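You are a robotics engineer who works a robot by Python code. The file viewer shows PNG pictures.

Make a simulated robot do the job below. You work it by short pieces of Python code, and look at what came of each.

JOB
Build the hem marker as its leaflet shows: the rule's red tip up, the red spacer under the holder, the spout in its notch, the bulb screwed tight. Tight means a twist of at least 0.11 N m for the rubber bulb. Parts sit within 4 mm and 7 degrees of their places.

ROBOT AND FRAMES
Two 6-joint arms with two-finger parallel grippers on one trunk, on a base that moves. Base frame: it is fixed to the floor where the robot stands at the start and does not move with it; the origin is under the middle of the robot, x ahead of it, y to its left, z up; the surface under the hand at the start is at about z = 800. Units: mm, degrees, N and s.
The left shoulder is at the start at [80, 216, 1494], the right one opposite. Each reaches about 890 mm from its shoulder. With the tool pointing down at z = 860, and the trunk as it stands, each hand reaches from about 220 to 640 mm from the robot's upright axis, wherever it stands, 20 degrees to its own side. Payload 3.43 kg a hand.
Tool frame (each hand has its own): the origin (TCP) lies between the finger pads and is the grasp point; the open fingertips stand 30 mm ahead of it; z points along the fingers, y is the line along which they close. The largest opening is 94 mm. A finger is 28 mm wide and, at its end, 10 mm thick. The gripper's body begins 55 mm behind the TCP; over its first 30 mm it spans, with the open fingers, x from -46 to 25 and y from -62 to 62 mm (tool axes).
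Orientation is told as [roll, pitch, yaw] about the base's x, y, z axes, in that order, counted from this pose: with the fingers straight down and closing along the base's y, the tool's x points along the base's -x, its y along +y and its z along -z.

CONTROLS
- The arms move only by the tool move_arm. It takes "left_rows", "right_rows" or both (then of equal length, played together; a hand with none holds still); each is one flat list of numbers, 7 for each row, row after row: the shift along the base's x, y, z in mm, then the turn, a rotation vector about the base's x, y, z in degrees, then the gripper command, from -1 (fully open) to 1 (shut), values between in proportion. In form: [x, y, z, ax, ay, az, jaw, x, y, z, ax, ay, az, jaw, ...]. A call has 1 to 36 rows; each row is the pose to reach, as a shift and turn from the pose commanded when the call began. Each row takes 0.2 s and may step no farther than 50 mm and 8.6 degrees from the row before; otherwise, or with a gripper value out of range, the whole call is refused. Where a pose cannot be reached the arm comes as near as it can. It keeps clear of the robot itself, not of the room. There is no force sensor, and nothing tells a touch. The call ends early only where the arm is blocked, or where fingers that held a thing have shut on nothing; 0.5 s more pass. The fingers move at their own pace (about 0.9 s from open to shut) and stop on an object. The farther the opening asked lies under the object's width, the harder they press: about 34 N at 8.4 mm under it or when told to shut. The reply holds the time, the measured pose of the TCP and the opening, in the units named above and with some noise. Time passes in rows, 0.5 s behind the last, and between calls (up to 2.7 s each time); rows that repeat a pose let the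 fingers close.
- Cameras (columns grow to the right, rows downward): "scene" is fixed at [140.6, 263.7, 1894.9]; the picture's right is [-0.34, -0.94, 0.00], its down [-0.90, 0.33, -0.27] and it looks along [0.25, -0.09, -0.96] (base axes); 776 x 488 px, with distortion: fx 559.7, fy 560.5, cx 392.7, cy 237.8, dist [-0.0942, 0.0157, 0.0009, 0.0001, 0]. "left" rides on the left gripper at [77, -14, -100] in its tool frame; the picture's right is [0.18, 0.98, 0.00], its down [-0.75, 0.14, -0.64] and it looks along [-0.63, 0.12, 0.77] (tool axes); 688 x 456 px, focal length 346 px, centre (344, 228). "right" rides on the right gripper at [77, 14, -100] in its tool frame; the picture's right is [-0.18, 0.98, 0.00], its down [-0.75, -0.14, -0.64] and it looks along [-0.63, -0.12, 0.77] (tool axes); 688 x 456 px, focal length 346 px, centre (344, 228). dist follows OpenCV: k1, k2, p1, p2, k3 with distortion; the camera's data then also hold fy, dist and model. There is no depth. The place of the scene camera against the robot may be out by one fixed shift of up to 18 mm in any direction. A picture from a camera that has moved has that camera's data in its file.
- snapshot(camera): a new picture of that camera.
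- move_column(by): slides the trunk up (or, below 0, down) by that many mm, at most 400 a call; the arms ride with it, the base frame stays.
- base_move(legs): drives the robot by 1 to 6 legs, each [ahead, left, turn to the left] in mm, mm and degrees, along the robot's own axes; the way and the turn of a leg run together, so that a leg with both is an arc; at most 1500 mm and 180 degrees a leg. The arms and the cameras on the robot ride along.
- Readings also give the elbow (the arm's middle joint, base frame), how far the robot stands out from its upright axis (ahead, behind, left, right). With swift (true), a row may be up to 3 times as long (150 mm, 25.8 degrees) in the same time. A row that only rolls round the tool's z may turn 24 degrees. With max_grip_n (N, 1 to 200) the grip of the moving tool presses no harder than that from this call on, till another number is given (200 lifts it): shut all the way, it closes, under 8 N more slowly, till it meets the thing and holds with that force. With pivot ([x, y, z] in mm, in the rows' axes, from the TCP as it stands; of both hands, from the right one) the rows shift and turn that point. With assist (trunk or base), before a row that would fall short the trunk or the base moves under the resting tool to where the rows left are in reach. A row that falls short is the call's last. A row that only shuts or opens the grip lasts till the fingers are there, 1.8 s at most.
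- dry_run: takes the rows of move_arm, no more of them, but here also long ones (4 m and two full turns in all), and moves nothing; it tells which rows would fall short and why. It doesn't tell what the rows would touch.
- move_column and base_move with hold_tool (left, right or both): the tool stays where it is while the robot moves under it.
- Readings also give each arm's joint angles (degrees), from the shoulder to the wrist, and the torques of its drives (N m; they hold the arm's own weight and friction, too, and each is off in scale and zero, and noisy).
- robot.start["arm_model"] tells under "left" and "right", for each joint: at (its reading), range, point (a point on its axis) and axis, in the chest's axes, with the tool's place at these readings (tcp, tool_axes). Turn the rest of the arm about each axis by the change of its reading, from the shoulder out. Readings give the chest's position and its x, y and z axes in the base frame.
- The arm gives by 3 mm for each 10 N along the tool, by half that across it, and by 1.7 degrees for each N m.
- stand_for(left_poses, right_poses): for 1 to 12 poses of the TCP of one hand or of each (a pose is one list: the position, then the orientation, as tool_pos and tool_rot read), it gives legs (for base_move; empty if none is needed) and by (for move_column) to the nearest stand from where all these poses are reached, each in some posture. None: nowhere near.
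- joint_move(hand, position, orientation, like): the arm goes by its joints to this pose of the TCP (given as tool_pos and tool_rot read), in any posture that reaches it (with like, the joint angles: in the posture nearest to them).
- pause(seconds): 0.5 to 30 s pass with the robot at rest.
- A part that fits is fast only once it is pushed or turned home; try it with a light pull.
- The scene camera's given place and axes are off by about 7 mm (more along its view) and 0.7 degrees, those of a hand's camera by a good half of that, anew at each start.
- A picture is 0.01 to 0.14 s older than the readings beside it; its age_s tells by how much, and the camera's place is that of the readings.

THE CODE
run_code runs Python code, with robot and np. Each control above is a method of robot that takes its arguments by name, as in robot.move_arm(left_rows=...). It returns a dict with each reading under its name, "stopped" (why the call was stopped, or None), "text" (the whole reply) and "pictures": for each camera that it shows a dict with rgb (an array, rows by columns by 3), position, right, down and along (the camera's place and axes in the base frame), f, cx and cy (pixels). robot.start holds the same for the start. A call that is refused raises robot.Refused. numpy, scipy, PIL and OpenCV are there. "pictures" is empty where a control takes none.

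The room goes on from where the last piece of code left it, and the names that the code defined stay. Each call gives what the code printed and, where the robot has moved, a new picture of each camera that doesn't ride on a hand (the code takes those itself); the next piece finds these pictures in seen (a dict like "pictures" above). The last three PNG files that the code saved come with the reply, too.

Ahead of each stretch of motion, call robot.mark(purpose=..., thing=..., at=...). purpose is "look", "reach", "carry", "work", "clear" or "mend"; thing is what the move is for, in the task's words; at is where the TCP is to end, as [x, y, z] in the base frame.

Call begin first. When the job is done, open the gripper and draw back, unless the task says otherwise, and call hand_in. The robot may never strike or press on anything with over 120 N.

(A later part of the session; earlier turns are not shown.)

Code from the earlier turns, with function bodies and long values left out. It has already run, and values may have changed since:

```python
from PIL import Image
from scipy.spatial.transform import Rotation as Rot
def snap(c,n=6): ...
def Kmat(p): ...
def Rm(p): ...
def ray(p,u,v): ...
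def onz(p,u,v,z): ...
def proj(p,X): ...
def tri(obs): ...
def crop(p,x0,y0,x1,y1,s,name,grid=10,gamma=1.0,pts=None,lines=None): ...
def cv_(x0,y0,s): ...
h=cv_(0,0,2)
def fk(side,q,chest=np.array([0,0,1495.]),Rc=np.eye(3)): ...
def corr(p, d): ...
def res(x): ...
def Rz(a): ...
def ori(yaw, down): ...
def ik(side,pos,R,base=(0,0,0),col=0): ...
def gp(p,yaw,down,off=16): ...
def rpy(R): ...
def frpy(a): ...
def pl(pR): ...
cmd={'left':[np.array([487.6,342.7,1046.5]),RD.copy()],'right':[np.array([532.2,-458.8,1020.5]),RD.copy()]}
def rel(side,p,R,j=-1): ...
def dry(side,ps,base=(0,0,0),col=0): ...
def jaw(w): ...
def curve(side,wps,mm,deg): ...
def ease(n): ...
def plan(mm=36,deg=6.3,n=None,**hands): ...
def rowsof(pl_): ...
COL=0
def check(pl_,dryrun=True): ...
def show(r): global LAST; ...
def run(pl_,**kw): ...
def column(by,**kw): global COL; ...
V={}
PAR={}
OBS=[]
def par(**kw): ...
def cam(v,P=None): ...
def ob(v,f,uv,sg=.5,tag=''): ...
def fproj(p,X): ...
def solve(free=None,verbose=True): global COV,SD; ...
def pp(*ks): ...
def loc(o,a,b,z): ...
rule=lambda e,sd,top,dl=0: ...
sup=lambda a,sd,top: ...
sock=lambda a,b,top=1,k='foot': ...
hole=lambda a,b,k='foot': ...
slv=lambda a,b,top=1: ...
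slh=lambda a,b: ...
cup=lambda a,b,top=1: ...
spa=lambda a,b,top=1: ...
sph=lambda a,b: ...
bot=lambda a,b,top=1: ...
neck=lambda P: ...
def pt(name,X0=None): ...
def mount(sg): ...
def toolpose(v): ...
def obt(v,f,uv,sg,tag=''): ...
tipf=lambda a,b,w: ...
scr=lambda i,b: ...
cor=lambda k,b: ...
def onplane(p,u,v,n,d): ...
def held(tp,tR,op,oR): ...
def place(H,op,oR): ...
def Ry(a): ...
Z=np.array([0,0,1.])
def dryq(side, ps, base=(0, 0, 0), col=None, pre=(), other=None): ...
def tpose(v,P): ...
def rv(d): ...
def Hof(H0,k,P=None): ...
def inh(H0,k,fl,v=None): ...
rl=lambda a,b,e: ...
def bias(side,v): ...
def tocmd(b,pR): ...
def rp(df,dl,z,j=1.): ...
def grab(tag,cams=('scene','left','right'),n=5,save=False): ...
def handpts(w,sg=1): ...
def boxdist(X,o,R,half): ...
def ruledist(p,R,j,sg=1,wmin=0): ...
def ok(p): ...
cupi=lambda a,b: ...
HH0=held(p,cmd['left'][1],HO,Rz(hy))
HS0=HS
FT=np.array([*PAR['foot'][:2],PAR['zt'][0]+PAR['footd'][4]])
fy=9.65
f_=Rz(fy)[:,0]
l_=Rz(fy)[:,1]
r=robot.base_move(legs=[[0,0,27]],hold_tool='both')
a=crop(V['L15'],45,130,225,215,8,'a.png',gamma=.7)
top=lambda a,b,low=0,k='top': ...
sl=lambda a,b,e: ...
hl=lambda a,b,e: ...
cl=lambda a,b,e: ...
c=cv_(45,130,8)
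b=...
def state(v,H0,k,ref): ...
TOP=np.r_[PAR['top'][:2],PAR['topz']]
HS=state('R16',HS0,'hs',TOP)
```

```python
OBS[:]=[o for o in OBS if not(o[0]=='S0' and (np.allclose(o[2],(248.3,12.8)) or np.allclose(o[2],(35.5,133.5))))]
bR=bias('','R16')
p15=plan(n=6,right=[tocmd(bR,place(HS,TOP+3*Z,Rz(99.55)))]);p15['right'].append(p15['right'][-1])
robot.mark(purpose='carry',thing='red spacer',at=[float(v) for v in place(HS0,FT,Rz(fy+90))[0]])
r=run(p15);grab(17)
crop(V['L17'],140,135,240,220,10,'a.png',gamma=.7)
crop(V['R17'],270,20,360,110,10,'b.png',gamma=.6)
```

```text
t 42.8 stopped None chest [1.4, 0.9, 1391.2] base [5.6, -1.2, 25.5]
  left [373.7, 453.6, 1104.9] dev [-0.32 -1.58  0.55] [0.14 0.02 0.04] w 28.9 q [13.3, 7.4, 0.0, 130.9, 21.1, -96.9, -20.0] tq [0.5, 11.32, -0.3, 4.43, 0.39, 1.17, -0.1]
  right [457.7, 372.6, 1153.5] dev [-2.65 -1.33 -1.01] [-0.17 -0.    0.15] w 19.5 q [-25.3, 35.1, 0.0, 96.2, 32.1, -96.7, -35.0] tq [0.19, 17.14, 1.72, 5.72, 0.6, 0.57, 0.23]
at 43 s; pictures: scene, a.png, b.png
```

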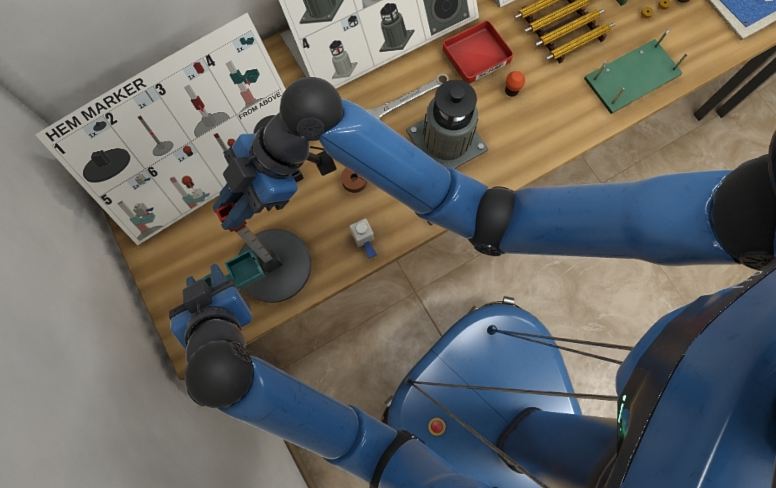

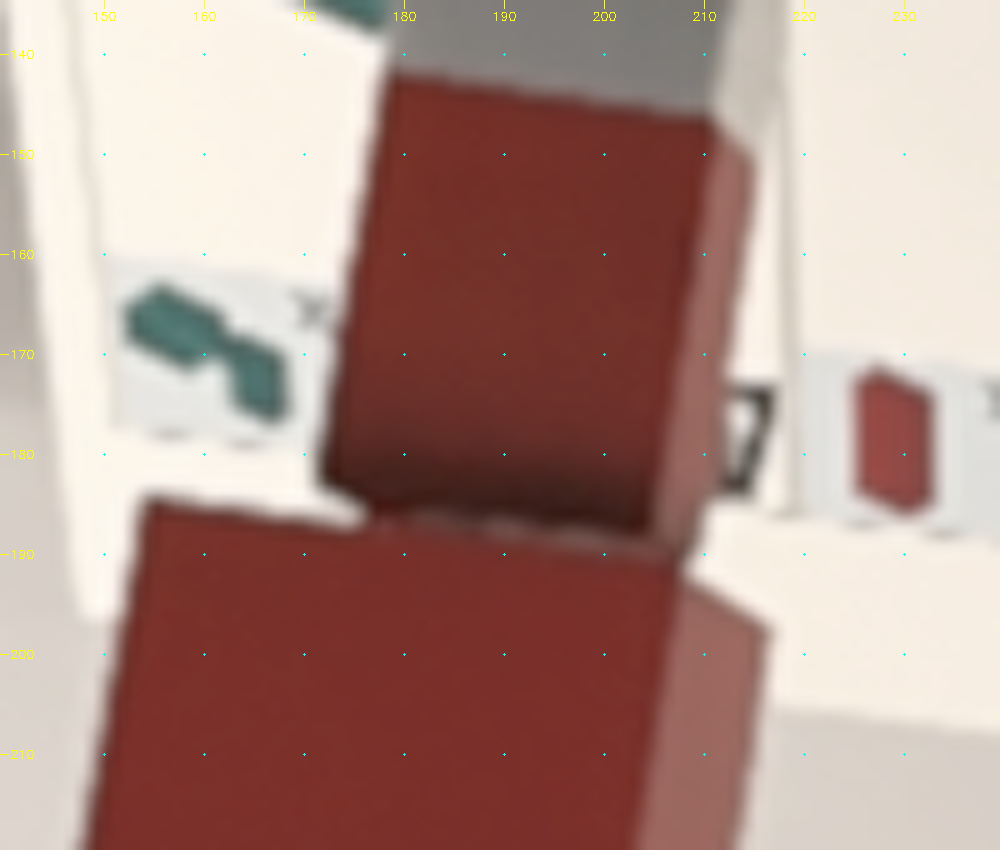

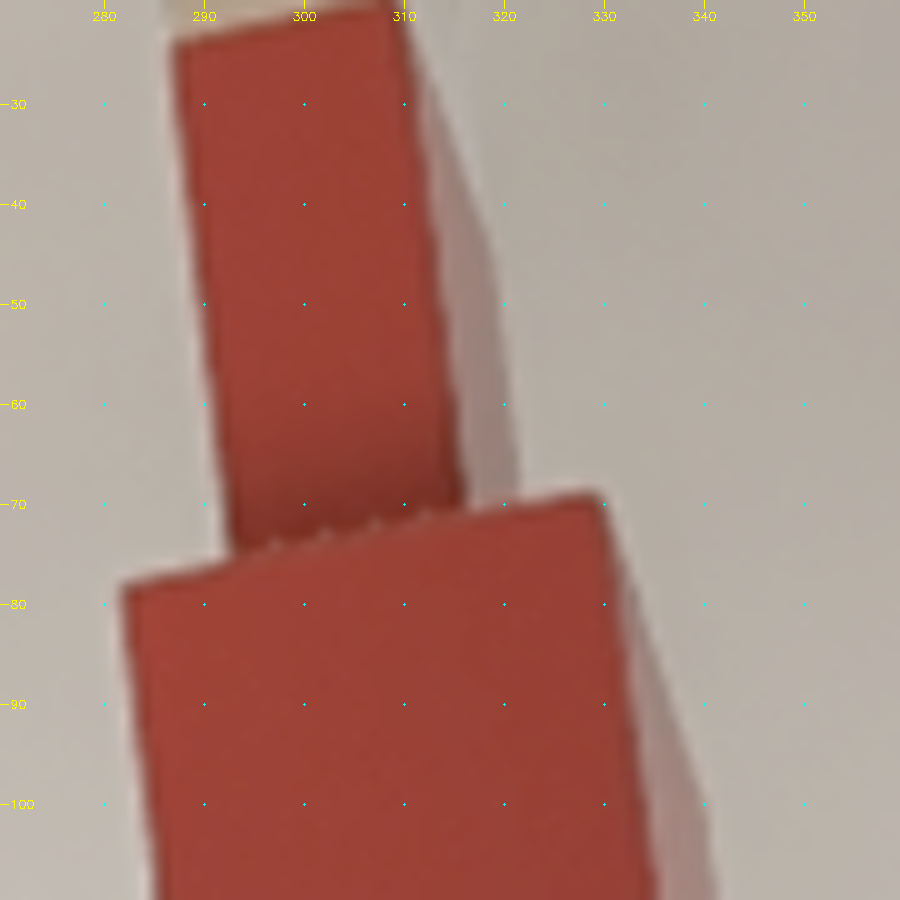

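```python
c=cv_(140,135,10)
for f,q in zip([top(-1,-1),top(-1,1),top(-1,-1,1),top(-1,1,1),top(1,1,1)],[(316,484),(655,536),(388,70),(716,118),(758,160)]): ob('L17',f,c(*q),.35,str(q))
for f,q in zip([sl(-1,1,0),sl(1,1,0),sl(1,-1,0)],[(144,494),(684,575),(774,629)]): ob('L17',inh(HS0,'hs',f,'R17'),c(*q),.35,str(q))
c=cv_(270,20,10)
for f,q in [(top(1,-1,1),(169,42)),(top(-1,-1,1),(400,-3)),(top(1,-1),(229,550)),(top(-1,-1),(467,505))]: ob('R17',f,c(*q),.35,str(q))
solve(['nL17','nR17','top','topz','topd','hs','spad','nL16','nR16','nL15','nR15'],False)
TOP=np.r_[PAR['top'][:2],PAR['topz']];print(TOP);HS=state('R17',HS0,'hs',TOP)
def resid(v): print(v,np.array([fproj(cam(v),o[1](PAR)[None])[0]-o[2] for o in OBS if o[0]==v]).round(1).tolist())
resid('L17');resid('R17')
```

```text
[ 456.79  387.72 1093.18]
R17 offset f,l,z [-1.46 -0.97  3.  ] rpy [ 0.02  0.18 99.73] bias [-2.68 -1.31 -2.35]
L17 [[0.1, -0.3], [-0.3, -0.8], [-0.1, -0.2], [0.2, 0.1], [0.4, 1.0], [-0.1, 0.5], [-0.2, -0.3], [0.2, 0.2]]
R17 [[0.0, -0.6], [-0.1, -0.7], [0.4, 1.6], [-0.0, 1.7]]
at 43 s; pictures: none, as the robot has not moved
```

```python
bR=bias('','R17')
def sp_(df,dl,z,j=1.): return (*tocmd(bR,place(HS,TOP+df*f_+dl*l_+z*Z,Rz(99.55))),j)
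robot.mark(purpose='carry',thing='red spacer',at=[float(v) for v in place(HS0,FT,Rz(fy+90))[0]])
r=run({'right':[sp_(-.2,-.15,2.6),sp_(0,0,2),sp_(0,0,1.5)]});grab(18)
crop(V['L18'],140,135,240,220,10,'a.png',gamma=.7)
crop(V['R18'],270,10,360,100,10,'b.png',gamma=.6)
```

```text
t 43.5 stopped None chest [1.3, 0.9, 1391.3] base [5.6, -1.2, 25.5]
  left [373.6, 453.6, 1104.9] dev [-0.42 -1.58  0.55] [0.14 0.02 0.04] w 28.9 q [13.3, 7.4, 0.0, 130.9, 21.1, -96.9, -20.0] tq [0.01, 10.96, -0.67, 4.37, 0.38, 1.27, -0.1]
  right [459.1, 374.8, 1152.7] dev [-2.49 -0.14 -0.26] [-0.23 -0.13 -0.12] w 19.5 q [-25.4, 35.0, 0.0, 96.2, 31.9, -95.9, -34.9] tq [-0.38, 17.49, 1.2, 6.31, 0.49, 0.88, 0.18]
at 44 s; pictures: scene, a.png, b.png
```

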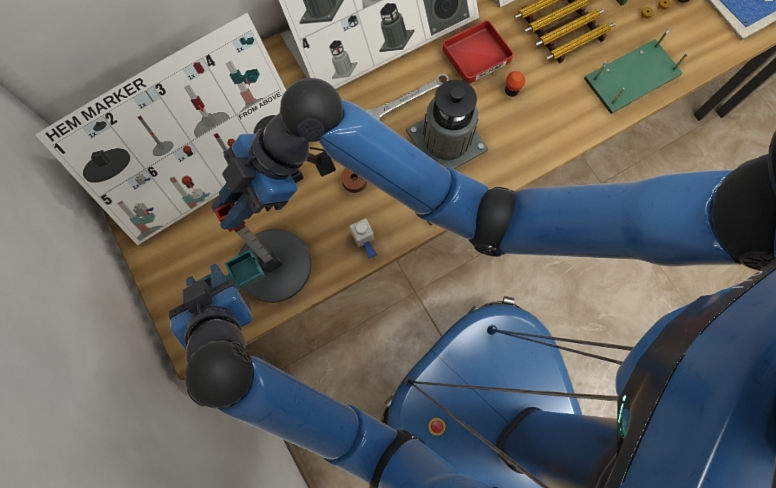

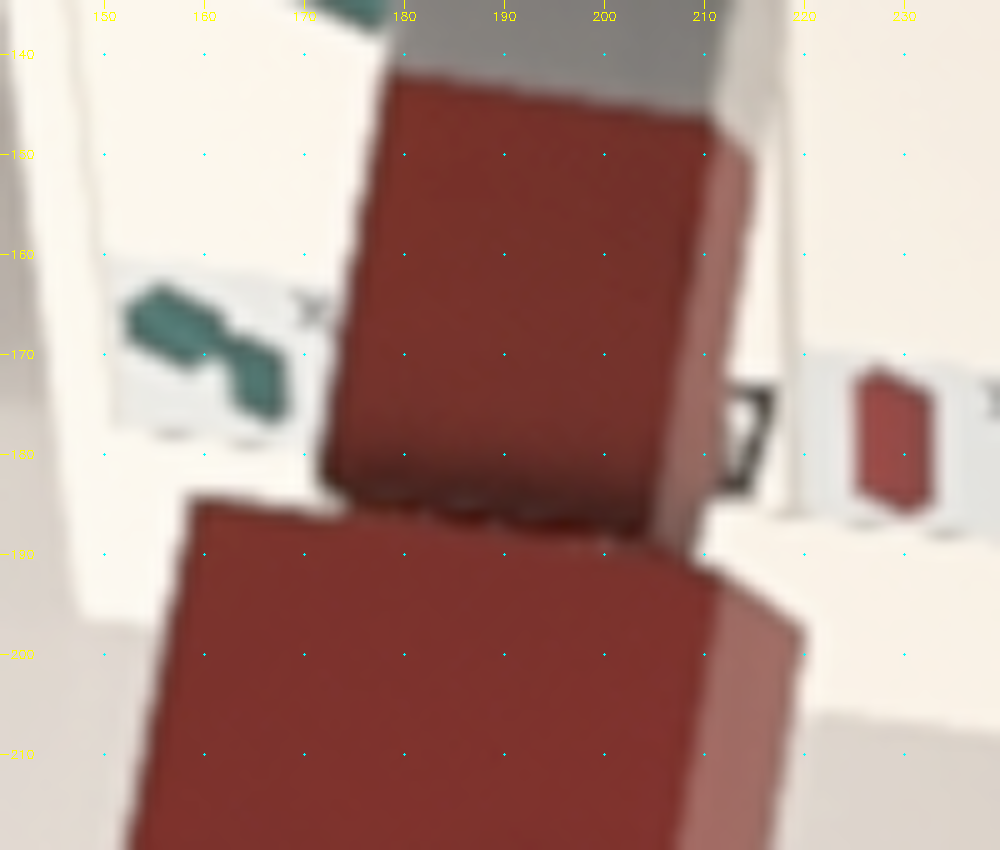

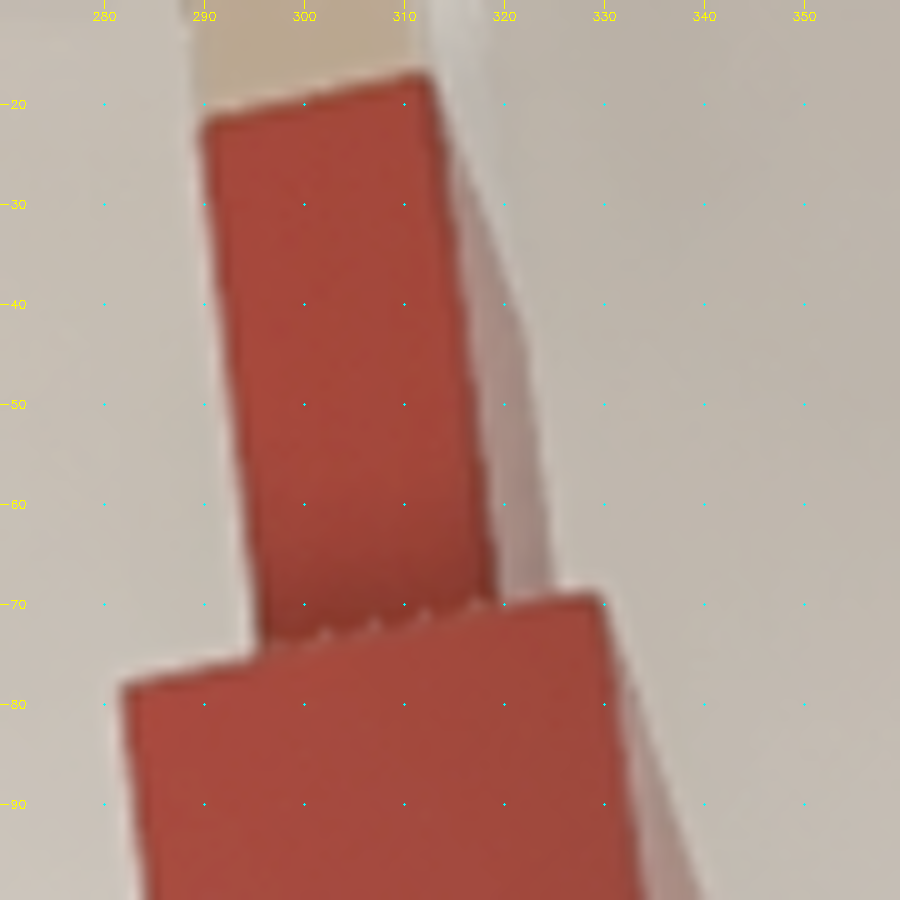

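```python
OBS[:]=[o for o in OBS if not(o[0]=='R17' and o[4] in ('(229, 550)','(467, 505)'))]
c=cv_(140,135,10)
for f,q in zip([top(-1,-1),top(-1,-1,1),top(-1,1,1),top(1,1,1)],[(316,484),(388,70),(716,118),(758,163)]): ob('L18',f,c(*q),.35,str(q))
for f,q in zip([sl(-1,1,0),sl(1,1,0),sl(1,-1,0)],[(189,492),(722,570),(808,627)]): ob('L18',inh(HS0,'hs',f,'R18'),c(*q),.35,str(q))
c=cv_(270,10,10)
for f,q in [(top(1,-1,1),(198,120)),(top(-1,-1,1),(431,69))]: ob('R18',f,c(*q),.25,str(q))
solve(['nL17','nR17','nL18','nR18','top','topz','topd','hs','spad','nL16','nR16','nL15','nR15'],False)
TOP2=np.r_[PAR['top'][:2],PAR['topz']];print(TOP2);state('R17',HS0,'hs',TOP2);state('R18',HS0,'hs',TOP2);resid('L18');resid('R18')
```

```text
[ 456.91  387.68 1093.35]
R17 offset f,l,z [-1.39 -1.06  2.67] rpy [ 0.07  0.07 99.71] bias [-2.47 -1.29 -2.65]
R18 offset f,l,z [0.17 0.51 2.14] rpy [-0.19 -0.35 99.05] bias [-2.77 -0.96 -1.74]
L18 [[-0.1, -0.1], [-0.2, -0.3], [-0.0, -0.1], [0.2, 0.5], [-0.0, -0.0], [0.1, -0.0], [0.0, 0.1]]
R18 [[0.1, -0.1], [-0.0, 0.1]]
at 44 s; pictures: none, as the robot has not moved
```

```python
r=run({'right':[sp_(-.1,-.25,z) for z in (0.8,-.3,-2,-4.5)]});grab(19)
crop(V['L19'],140,125,240,210,8,'a.png',gamma=.7)
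crop(V['R19'],270,10,360,100,8,'b.png',gamma=.6)
```

```text
t 44.8 stopped None chest [1.3, 0.9, 1391.2] base [5.6, -1.2, 25.5]
  left [373.6, 453.6, 1104.9] dev [-0.42 -1.58  0.55] [0.14 0.02 0.04] w 28.9 q [13.3, 7.4, 0.0, 130.9, 21.1, -96.9, -20.0] tq [0.57, 11.15, -0.21, 4.39, 0.43, 1.23, -0.04]
  right [460.8, 373.1, 1145.7] dev [-0.74 -1.58 -1.26] [-0.13 -0.11 -0.12] w 19.5 q [-25.3, 34.4, 0.0, 95.9, 31.9, -95.2, -35.4] tq [-0.74, 17.18, 1.13, 6.34, 0.52, 0.78, 0.2]
at 45 s; pictures: scene, a.png, b.png
```

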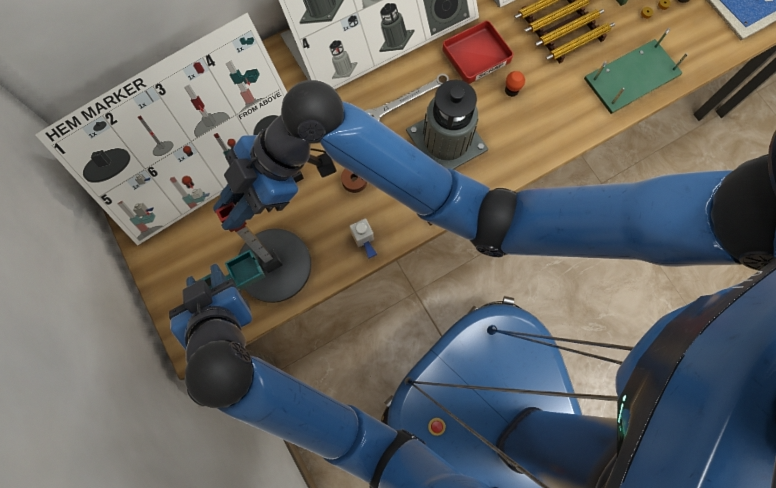

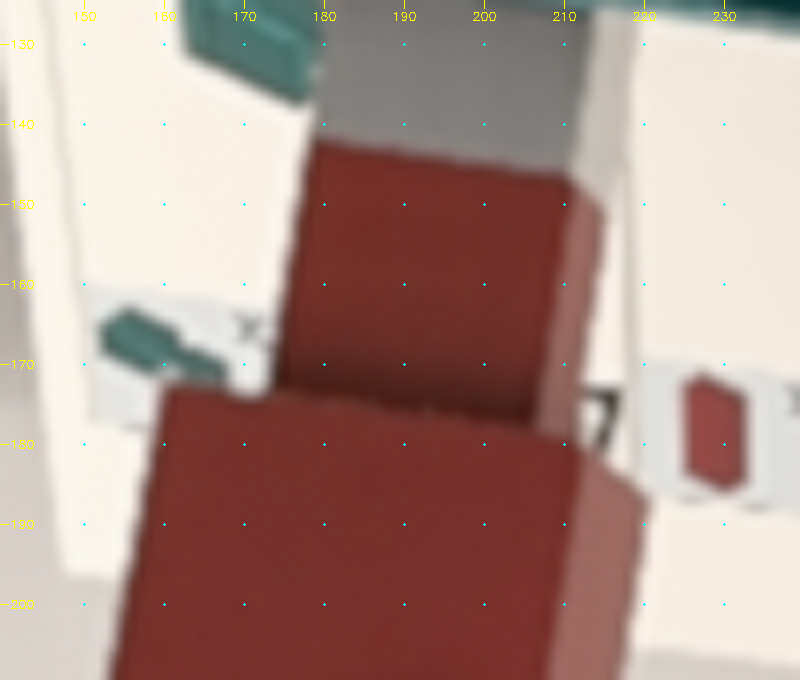

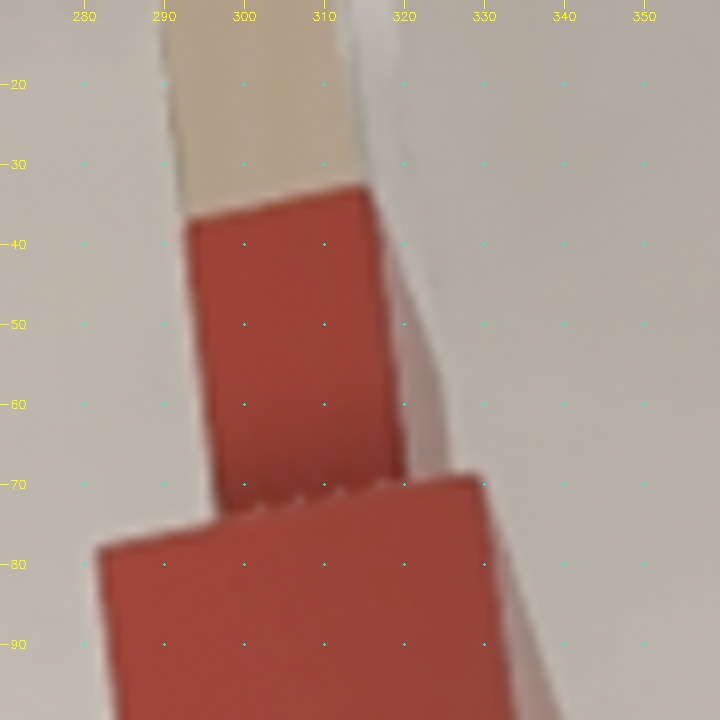

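```python
FT=np.array([*PAR['foot'][:2],PAR['zt'][0]+PAR['footd'][4]])
bR2=(np.array([-1.7,-1.0,-2.0]),np.eye(3))
p16=plan(n=16,right=[tocmd(bR2,place(HS,FT+0.3*Z,Rz(99.6)))]);check(p16)
if ok(p16):
    r=run(p16);grab(20,save=True)
    crop(V['R20'],250,0,390,130,8,'b.png',gamma=.6)
```

```text
right 16 rows step 16.9 0.0 D 515.0 602.0 j1 -25.0 -25.0 bend [95 93 92 90 88 85 83 81 79 77 74 72 70 68 66 66]
every row is in reach
t 48.3 stopped None chest [1.3, 1.0, 1391.2] base [5.6, -1.2, 25.5]
  left [373.6, 453.6, 1104.9] dev [-0.42 -1.58  0.55] [0.14 0.02 0.04] w 28.9 q [13.3, 7.4, 0.0, 130.9, 21.1, -96.9, -20.0] tq [0.65, 10.88, -0.48, 4.39, 0.42, 1.2, -0.04]
  right [459.4, 373.4, 920.2] dev [-1.7  -0.86 -0.26] [-0.08 -0.13 -0.12] w 19.5 q [-25.2, 24.6, 0.0, 70.0, 35.4, -66.0, -55.5] tq [-0.3, 16.22, 1.26, 7.63, 0.63, 0.55, 0.23]
at 48 s; pictures: scene, left.png, right.png, b.png
```

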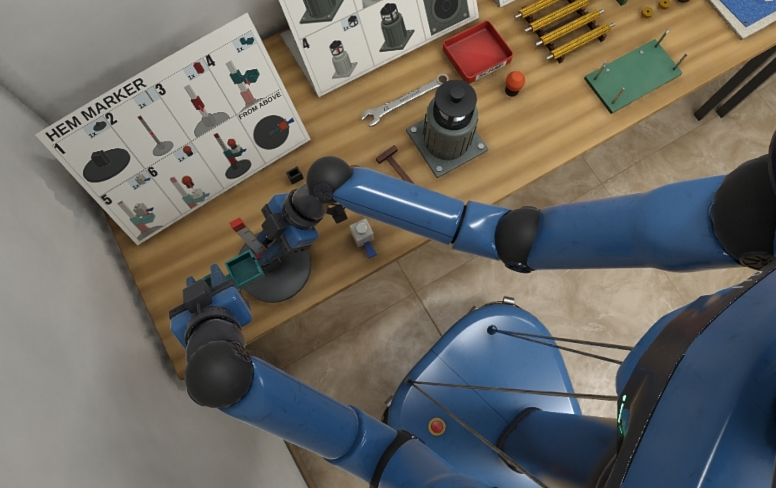

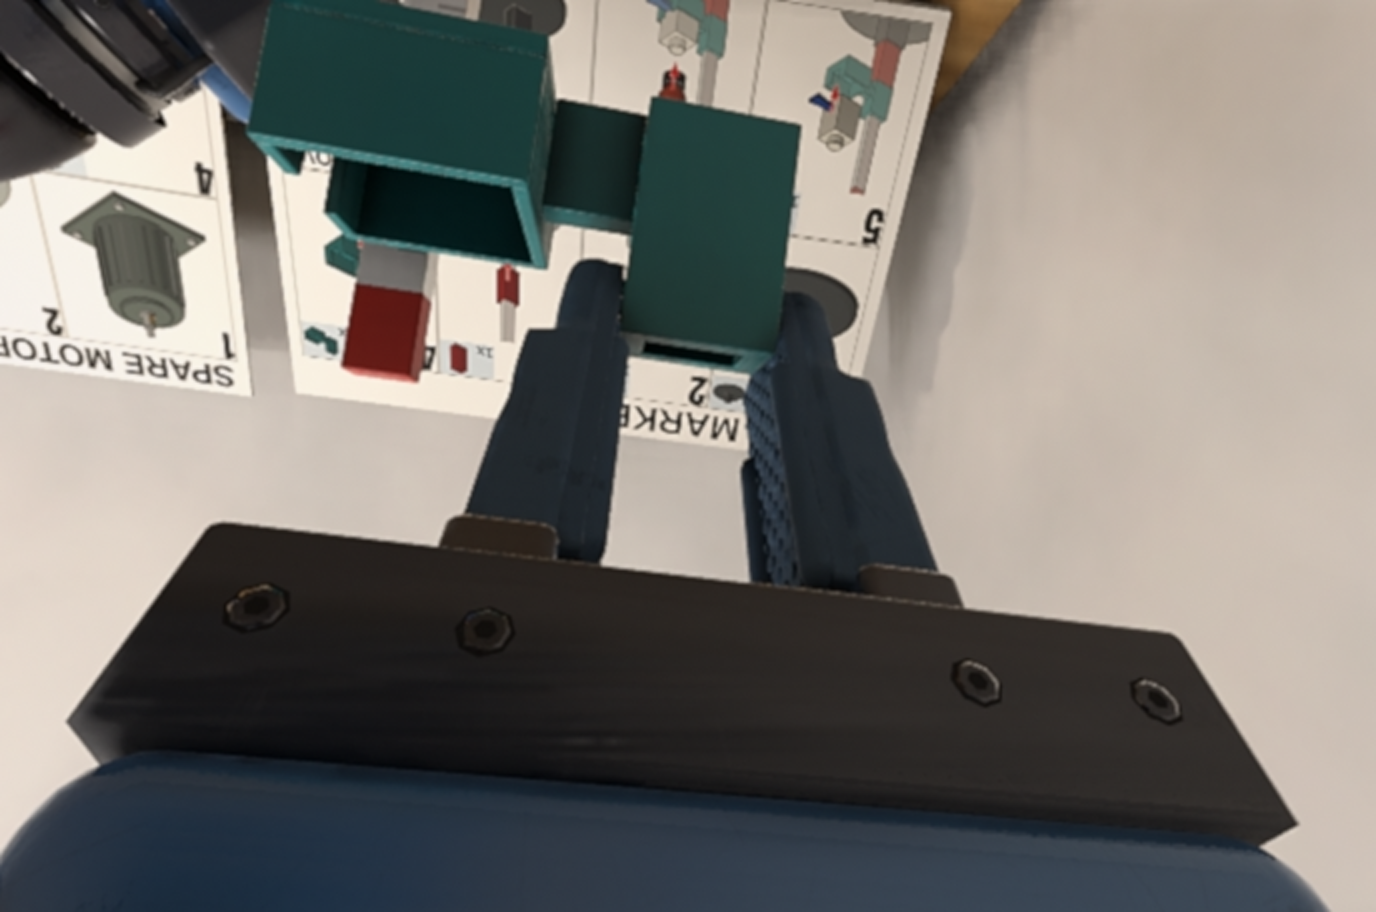

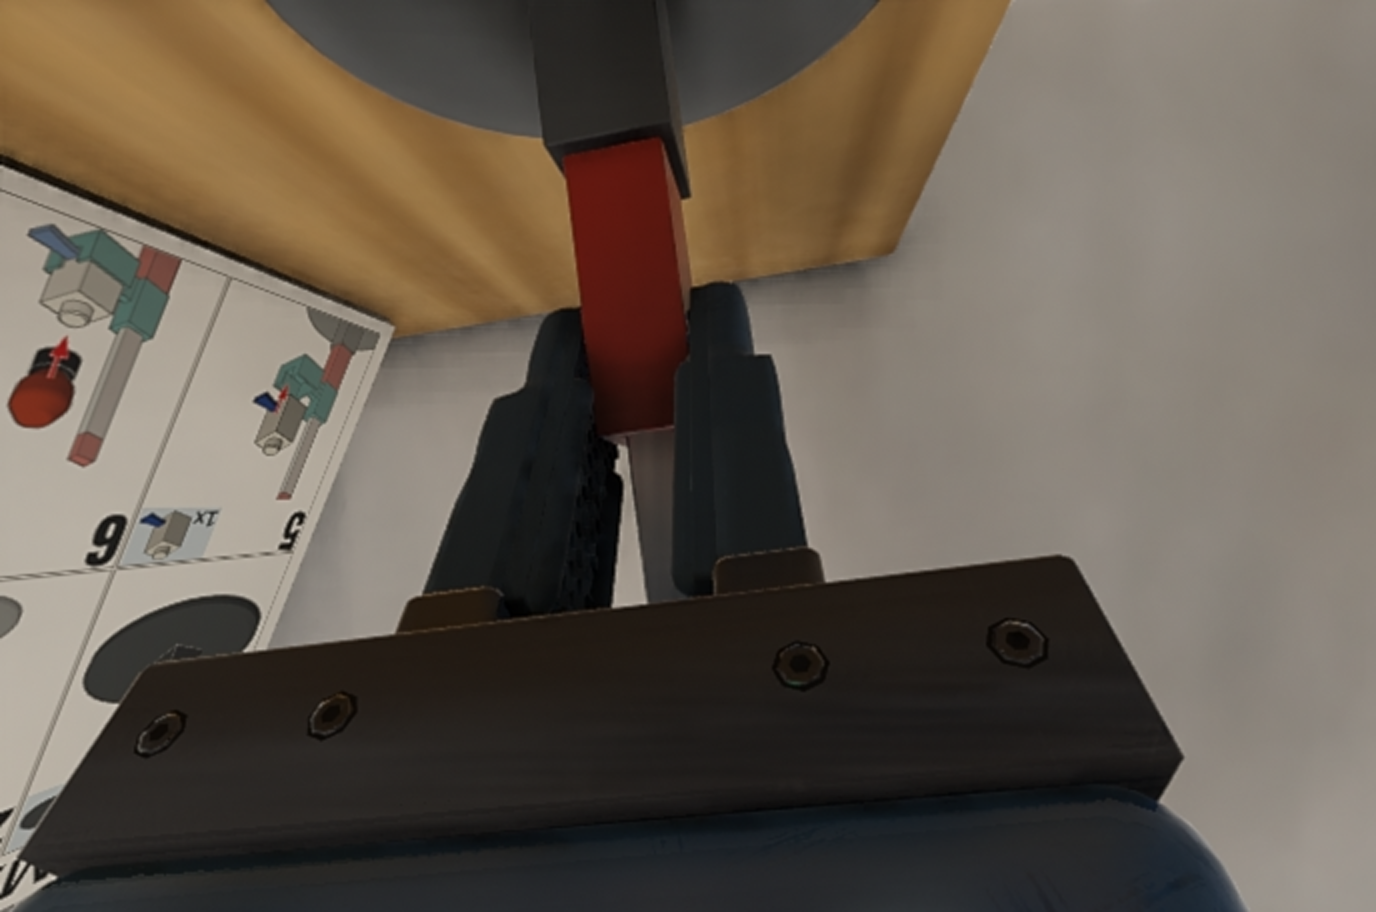

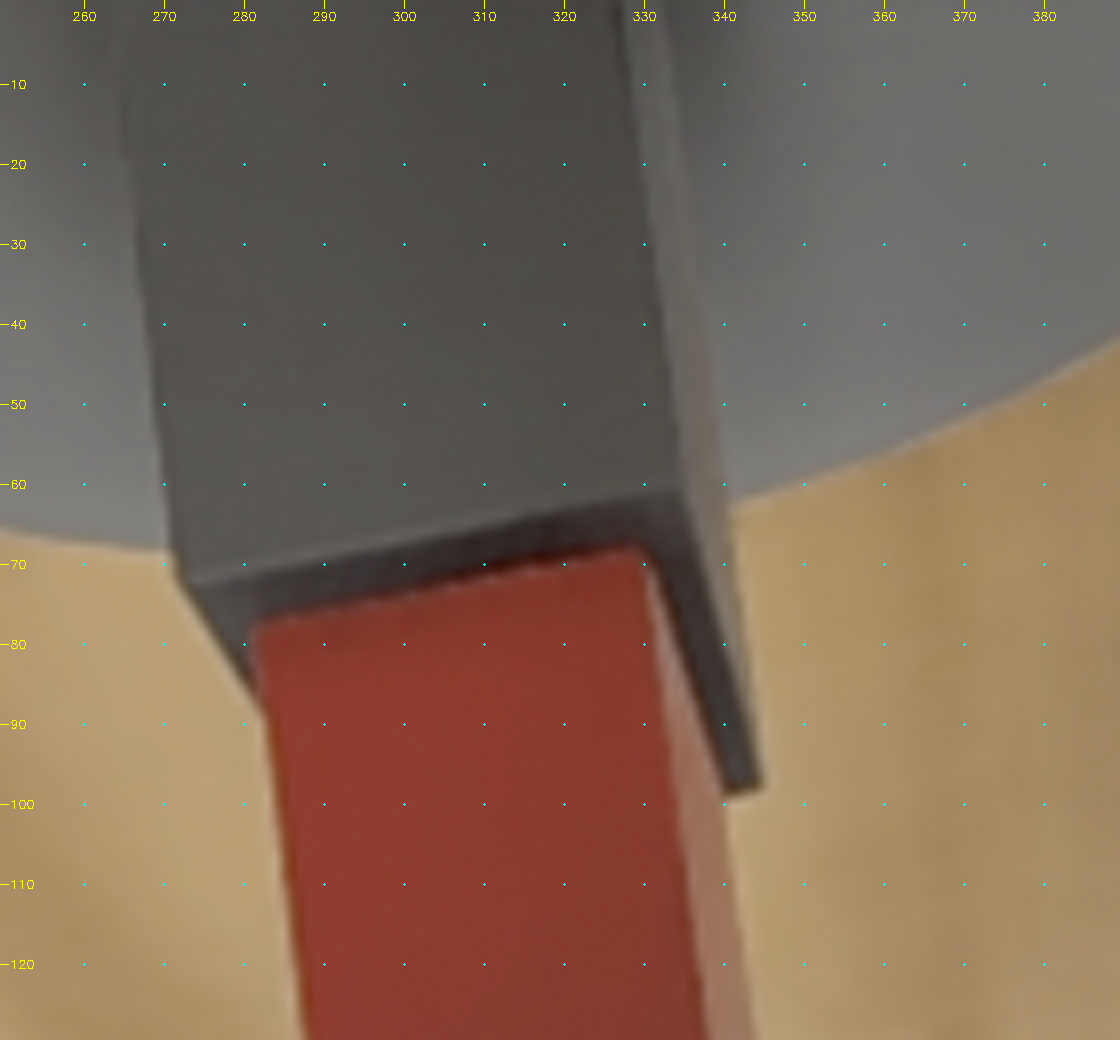

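```python
c0=[cmd['right'][0].copy(),cmd['right'][1].copy()]
BO=np.array([*PAR['bot'][:2],PAR['zt'][0]]);by=PAR['bot'][2];bf=Rz(by)[:,0];print(BO,by,PAR['botd'])
gB=(BO-17.5*bf+60.5*Z,ori(by,45));preB=(gB[0]-30*bf+24*Z,gB[1])
r=run({'right':[(c0[0]-2*Z,c0[1],1.),(c0[0]-2*Z,c0[1],jaw(50))]})
p17=plan(n=20,right=[(c0[0]-45*l_+10*Z,ori(96,45),jaw(56)),([436,245,918],ori(52,45),jaw(62)),(*preB,jaw(62))]);check(p17)
d=[int(ruledist(*w,-1)) for w in p17['right']];print(d)
d2=[int(boxdist(p+handpts(60,-1)@R.T,BO+30*Z,Rz(by),[17.5,17.5,30])) for p,R,j in p17['right']];print(d2)
if ok(p17) and min(d)>=10 and min(d2)>=8:
    robot.mark(purpose='reach',thing='chalk bottle with the spout',at=[float(v) for v in gB[0]])
    r=run(p17);grab(21,save=True)
```

```text
[452.42 200.53 800.8 ] 4.510679115024003 [34.35 47.4  58.73]
t 49.2 stopped None chest [1.3, 1.0, 1391.2] base [5.6, -1.2, 25.5]
  left [373.6, 453.6, 1104.8] dev [-0.42 -1.58  0.45] [ 0.08 -0.09  0.07] w 28.9 q [13.3, 7.4, 0.0, 130.9, 21.1, -96.9, -20.0] tq [0.17, 11.64, -0.54, 4.47, 0.3, 1.18, -0.05]
  right [459.3, 374.1, 918.4] dev [-1.8  -0.16 -0.06] [-0.08 -0.13 -0.12] w 50.2 q [-25.2, 24.6, 0.0, 69.5, 35.5, -65.6, -55.8] tq [0.26, 15.94, 0.73, 7.58, 0.63, 0.34, 0.33]
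right 20 rows step 21.7 6.5 D 472.0 596.0 j1 -49.0 -21.0 bend [66 69 70 69 67 64 62 60 58 58 58 59 61 64 67 70 74 78 80 81]
every row is in reach
[18, 18, 29, 41, 52, 61, 69, 75, 80, 86, 91, 97, 103, 109, 116, 122, 128, 133, 136, 137]
[41, 47, 50, 52, 56, 61, 64, 53, 41, 31, 25, 21, 18, 14, 10, 6, 7, 11, 13, 15]
at 49 s; pictures: scene
```

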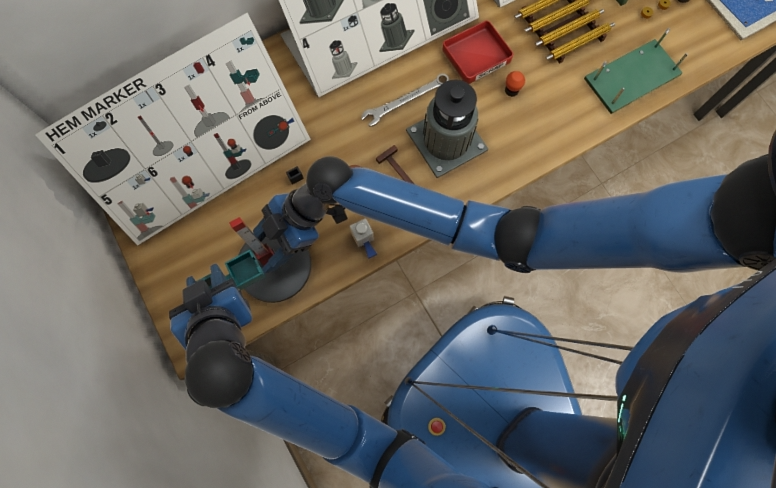

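```python
preB=(gB[0]-32*bf+28*Z,gB[1])
p17=plan(n=20,right=[(c0[0]-45*l_+10*Z,ori(96,45),jaw(56)),([428,243,927],ori(52,45),jaw(62)),(*preB,jaw(62))]);check(p17)
d2=[int(boxdist(p+handpts(60,-1)@R.T,BO+30*Z,Rz(by),[17.5,17.5,30])) for p,R,j in p17['right']];print(d2)
if ok(p17) and min(d2)>=8:
    robot.mark(purpose='reach',thing='chalk bottle with the spout',at=[float(v) for v in gB[0]])
    r=run(p17);grab(21,save=True)
```

```text
right 20 rows step 21.9 6.5 D 461.0 596.0 j1 -49.0 -21.0 bend [66 69 70 69 67 65 62 61 60 59 60 61 63 66 69 72 75 79 81 82]
every row is in reach
[41, 47, 50, 53, 58, 64, 65, 54, 44, 37, 34, 32, 29, 24, 20, 15, 14, 16, 17, 17]
t 53.6 stopped None chest [1.1, 0.7, 1391.3] base [5.6, -1.2, 25.5]
  left [373.5, 453.4, 1105.0] dev [-0.52 -1.78  0.65] [ 0.15 -0.08  0.04] w 28.9 q [13.3, 7.4, 0.0, 130.9, 21.1, -96.9, -20.0] tq [0.29, 10.9, -0.19, 4.4, 0.39, 1.18, -0.05]
  right [400.9, 194.8, 887.6] dev [-2.18 -1.83 -1.7 ] [0.2  0.12 0.  ] w 61.3 q [-49.5, -0.3, 0.0, 97.8, -42.3, -81.8, 70.9] tq [-0.26, 8.48, 1.13, 6.71, -0.68, 0.13, 0.16]
at 54 s; pictures: scene, scene.png, left.png, right.png
```

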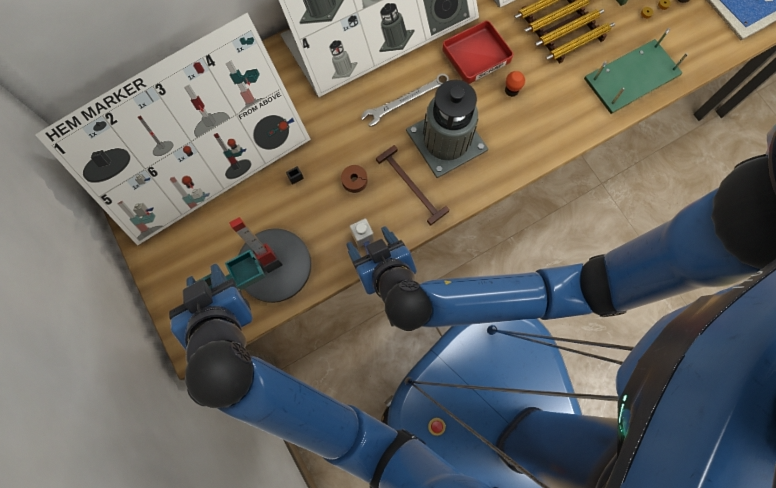

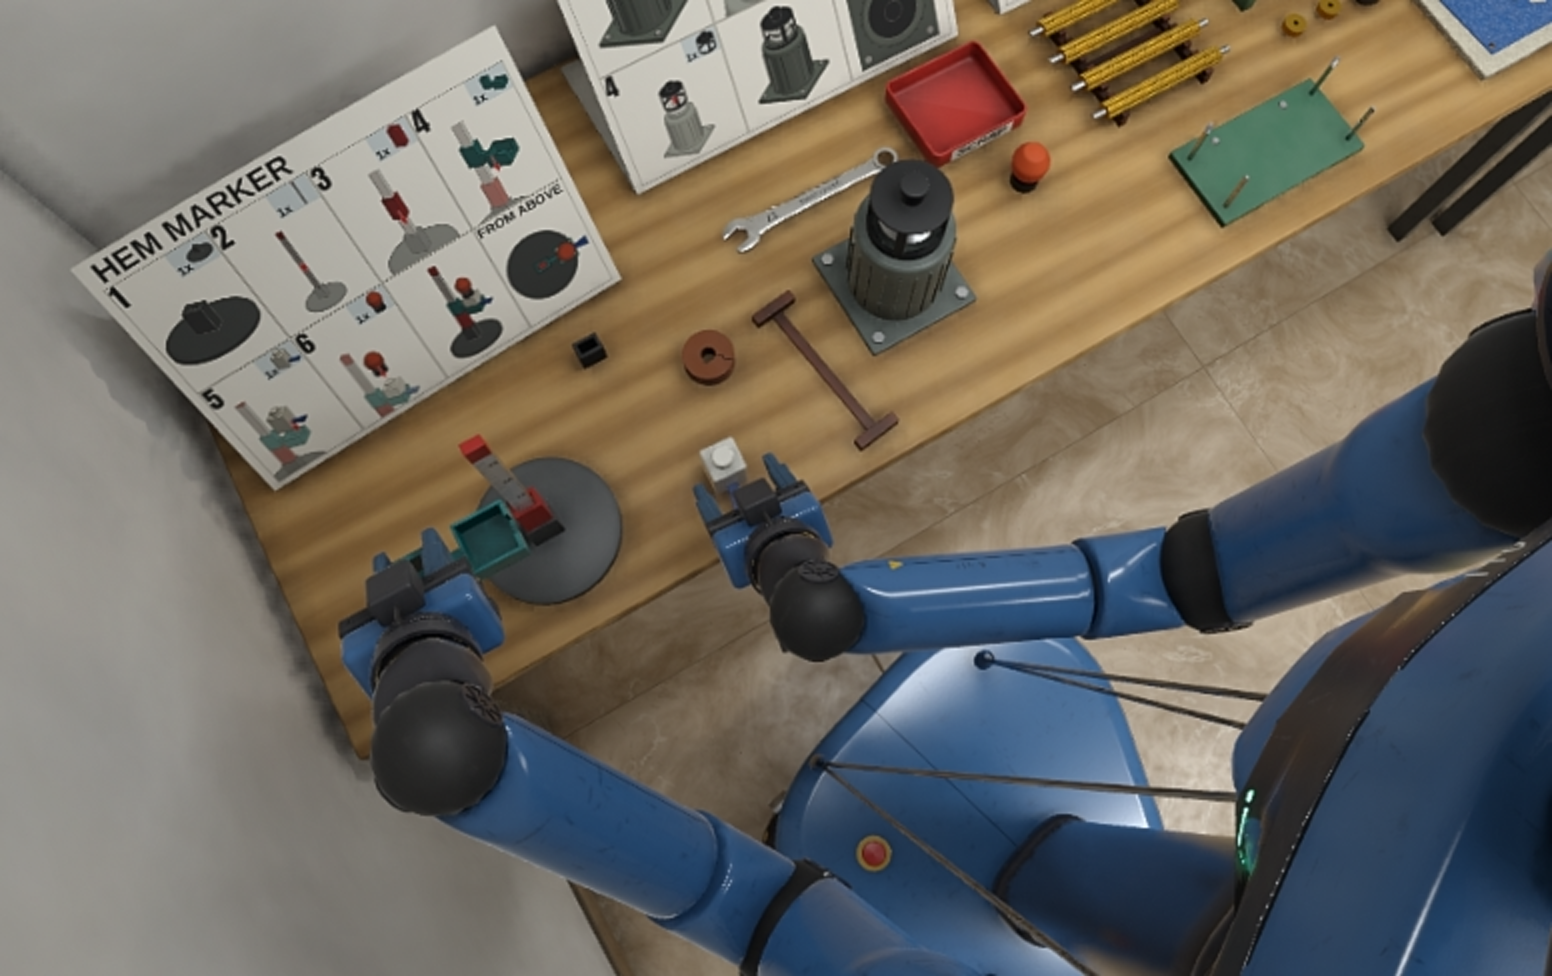

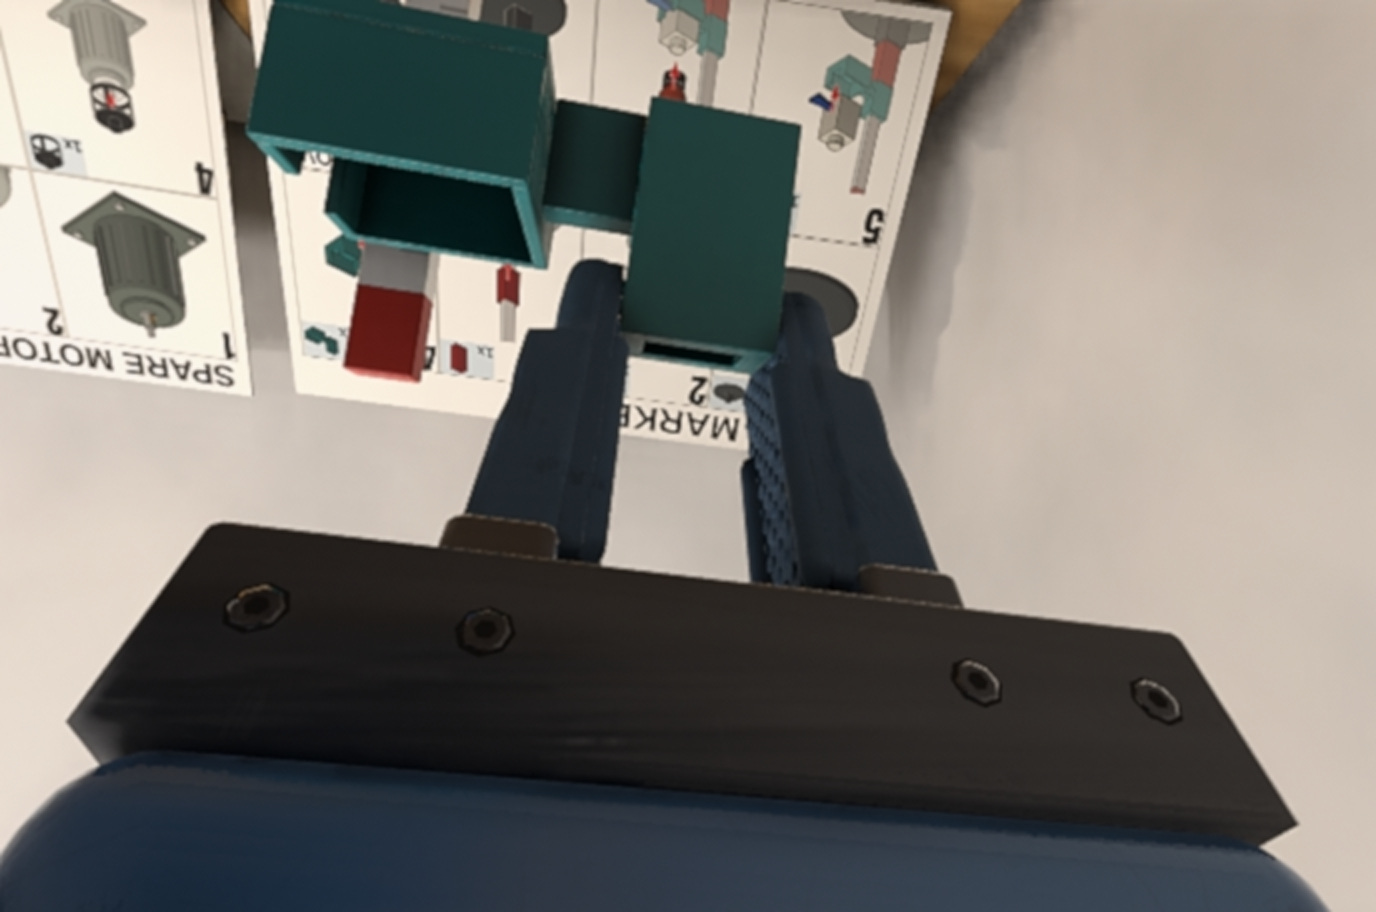

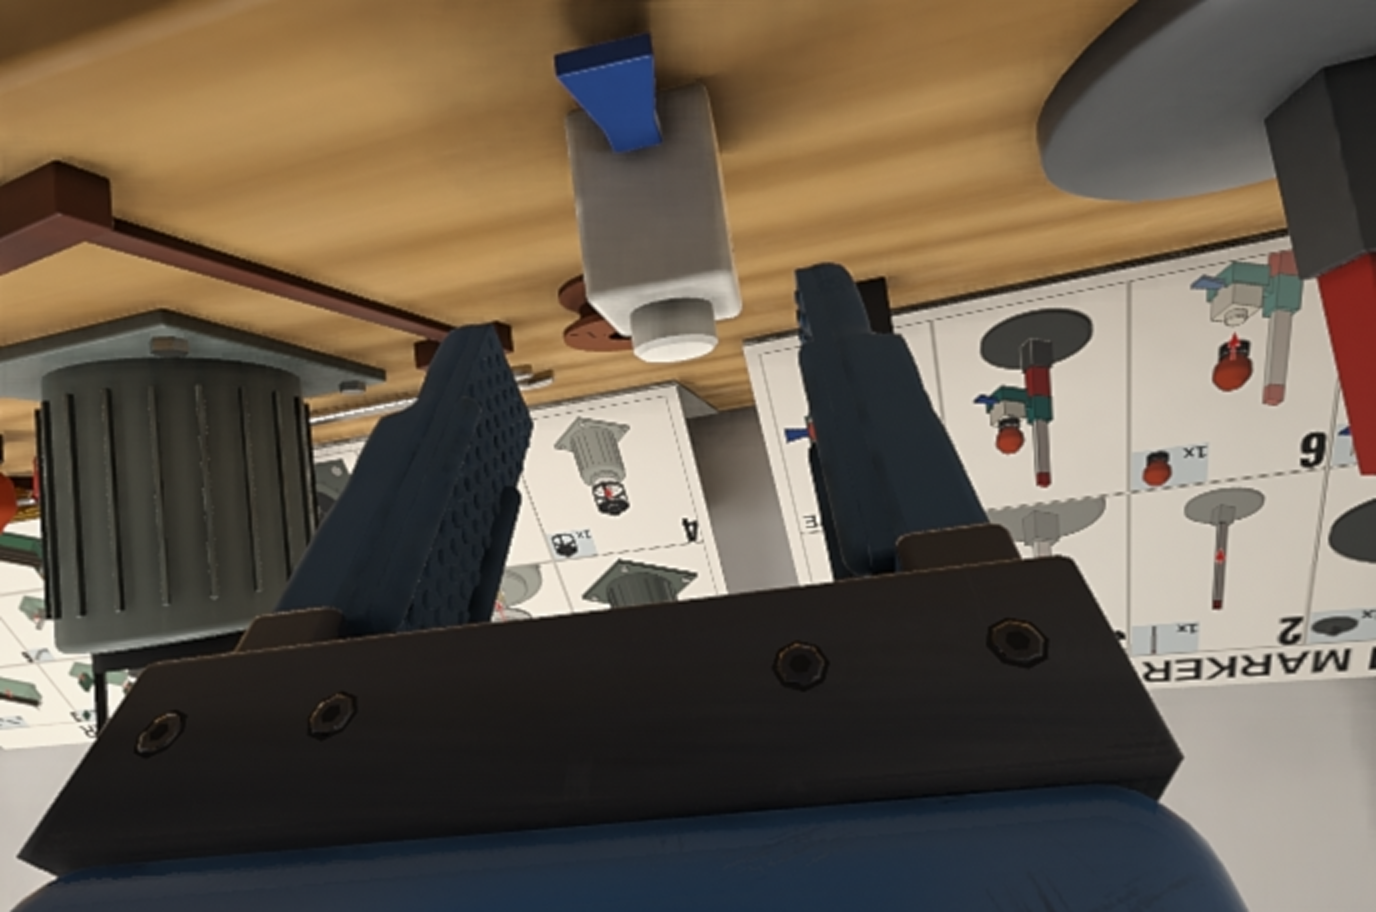

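```python
def boxlines(v,fs):
    U=fproj(cam(v),np.array([f(PAR) if callable(f) else f for f in fs]));L=[]
    for i in range(4): L+=[(U[i],U[(i+1)%4]),(U[4+i],U[4+(i+1)%4]),(U[i],U[i+4])]
    return L
AB=[(1,1),(1,-1),(-1,-1),(-1,1)]
crop(V['R21'],260,5,400,195,6,'a.png',gamma=.8,lines=boxlines('R21',[bot(*ab,t) for t in (0,1) for ab in AB]),pts=fproj(cam('R21'),neck(PAR)[None]))
print(bias('','R21')[0])
```

```text
[-2.39 -1.53 -1.32]
at 54 s; pictures: a.png
```

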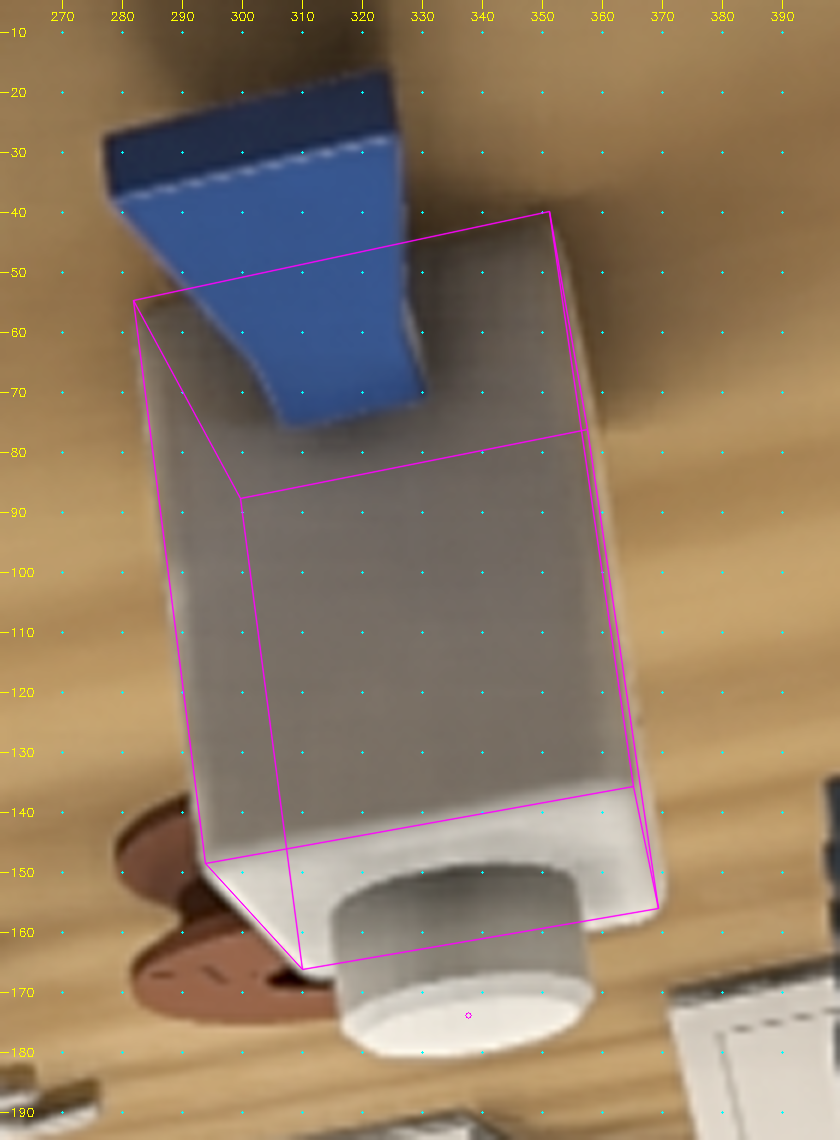

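```python
BO=BO+[0,.3,0]
gB=(BO-18*bf+61*Z+[2.3,1.5,1.4],ori(by,45))
p18=plan(n=5,right=[(*gB,jaw(52))]);p18['right'].append((*gB,1.))
robot.mark(purpose='reach',thing='chalk bottle with the spout',at=[float(v) for v in gB[0]])
r=run(p18);grab(22)
crop(V['R22'],230,0,430,260,4,'a.png',gamma=.8,lines=boxlines('R22',[bot(*ab,t) for t in (0,1) for ab in AB]),pts=fproj(cam('R22'),neck(PAR)[None]))
print(bias('','R22')[0])
```

```text
t 56.1 stopped None chest [1.2, 0.8, 1391.2] base [5.6, -1.2, 25.5]
  left [373.5, 453.5, 1105.0] dev [-0.52 -1.68  0.65] [ 0.15 -0.08  0.04] w 28.9 q [13.3, 7.4, 0.0, 130.9, 21.1, -96.9, -20.0] tq [0.33, 11.77, -0.49, 4.42, 0.39, 1.22, -0.03]
  right [435.4, 199.2, 862.4] dev [-1.38 -1.71 -0.8 ] [-0.02  0.2  -0.01] w 35.2 q [-44.4, 2.2, 0.0, 90.4, -41.7, -75.0, 70.4] tq [-0.78, 10.27, 1.12, 6.52, -0.91, 0.17, 0.13]
[-1.64 -2.67 -1.48]
at 56 s; pictures: scene, a.png
```

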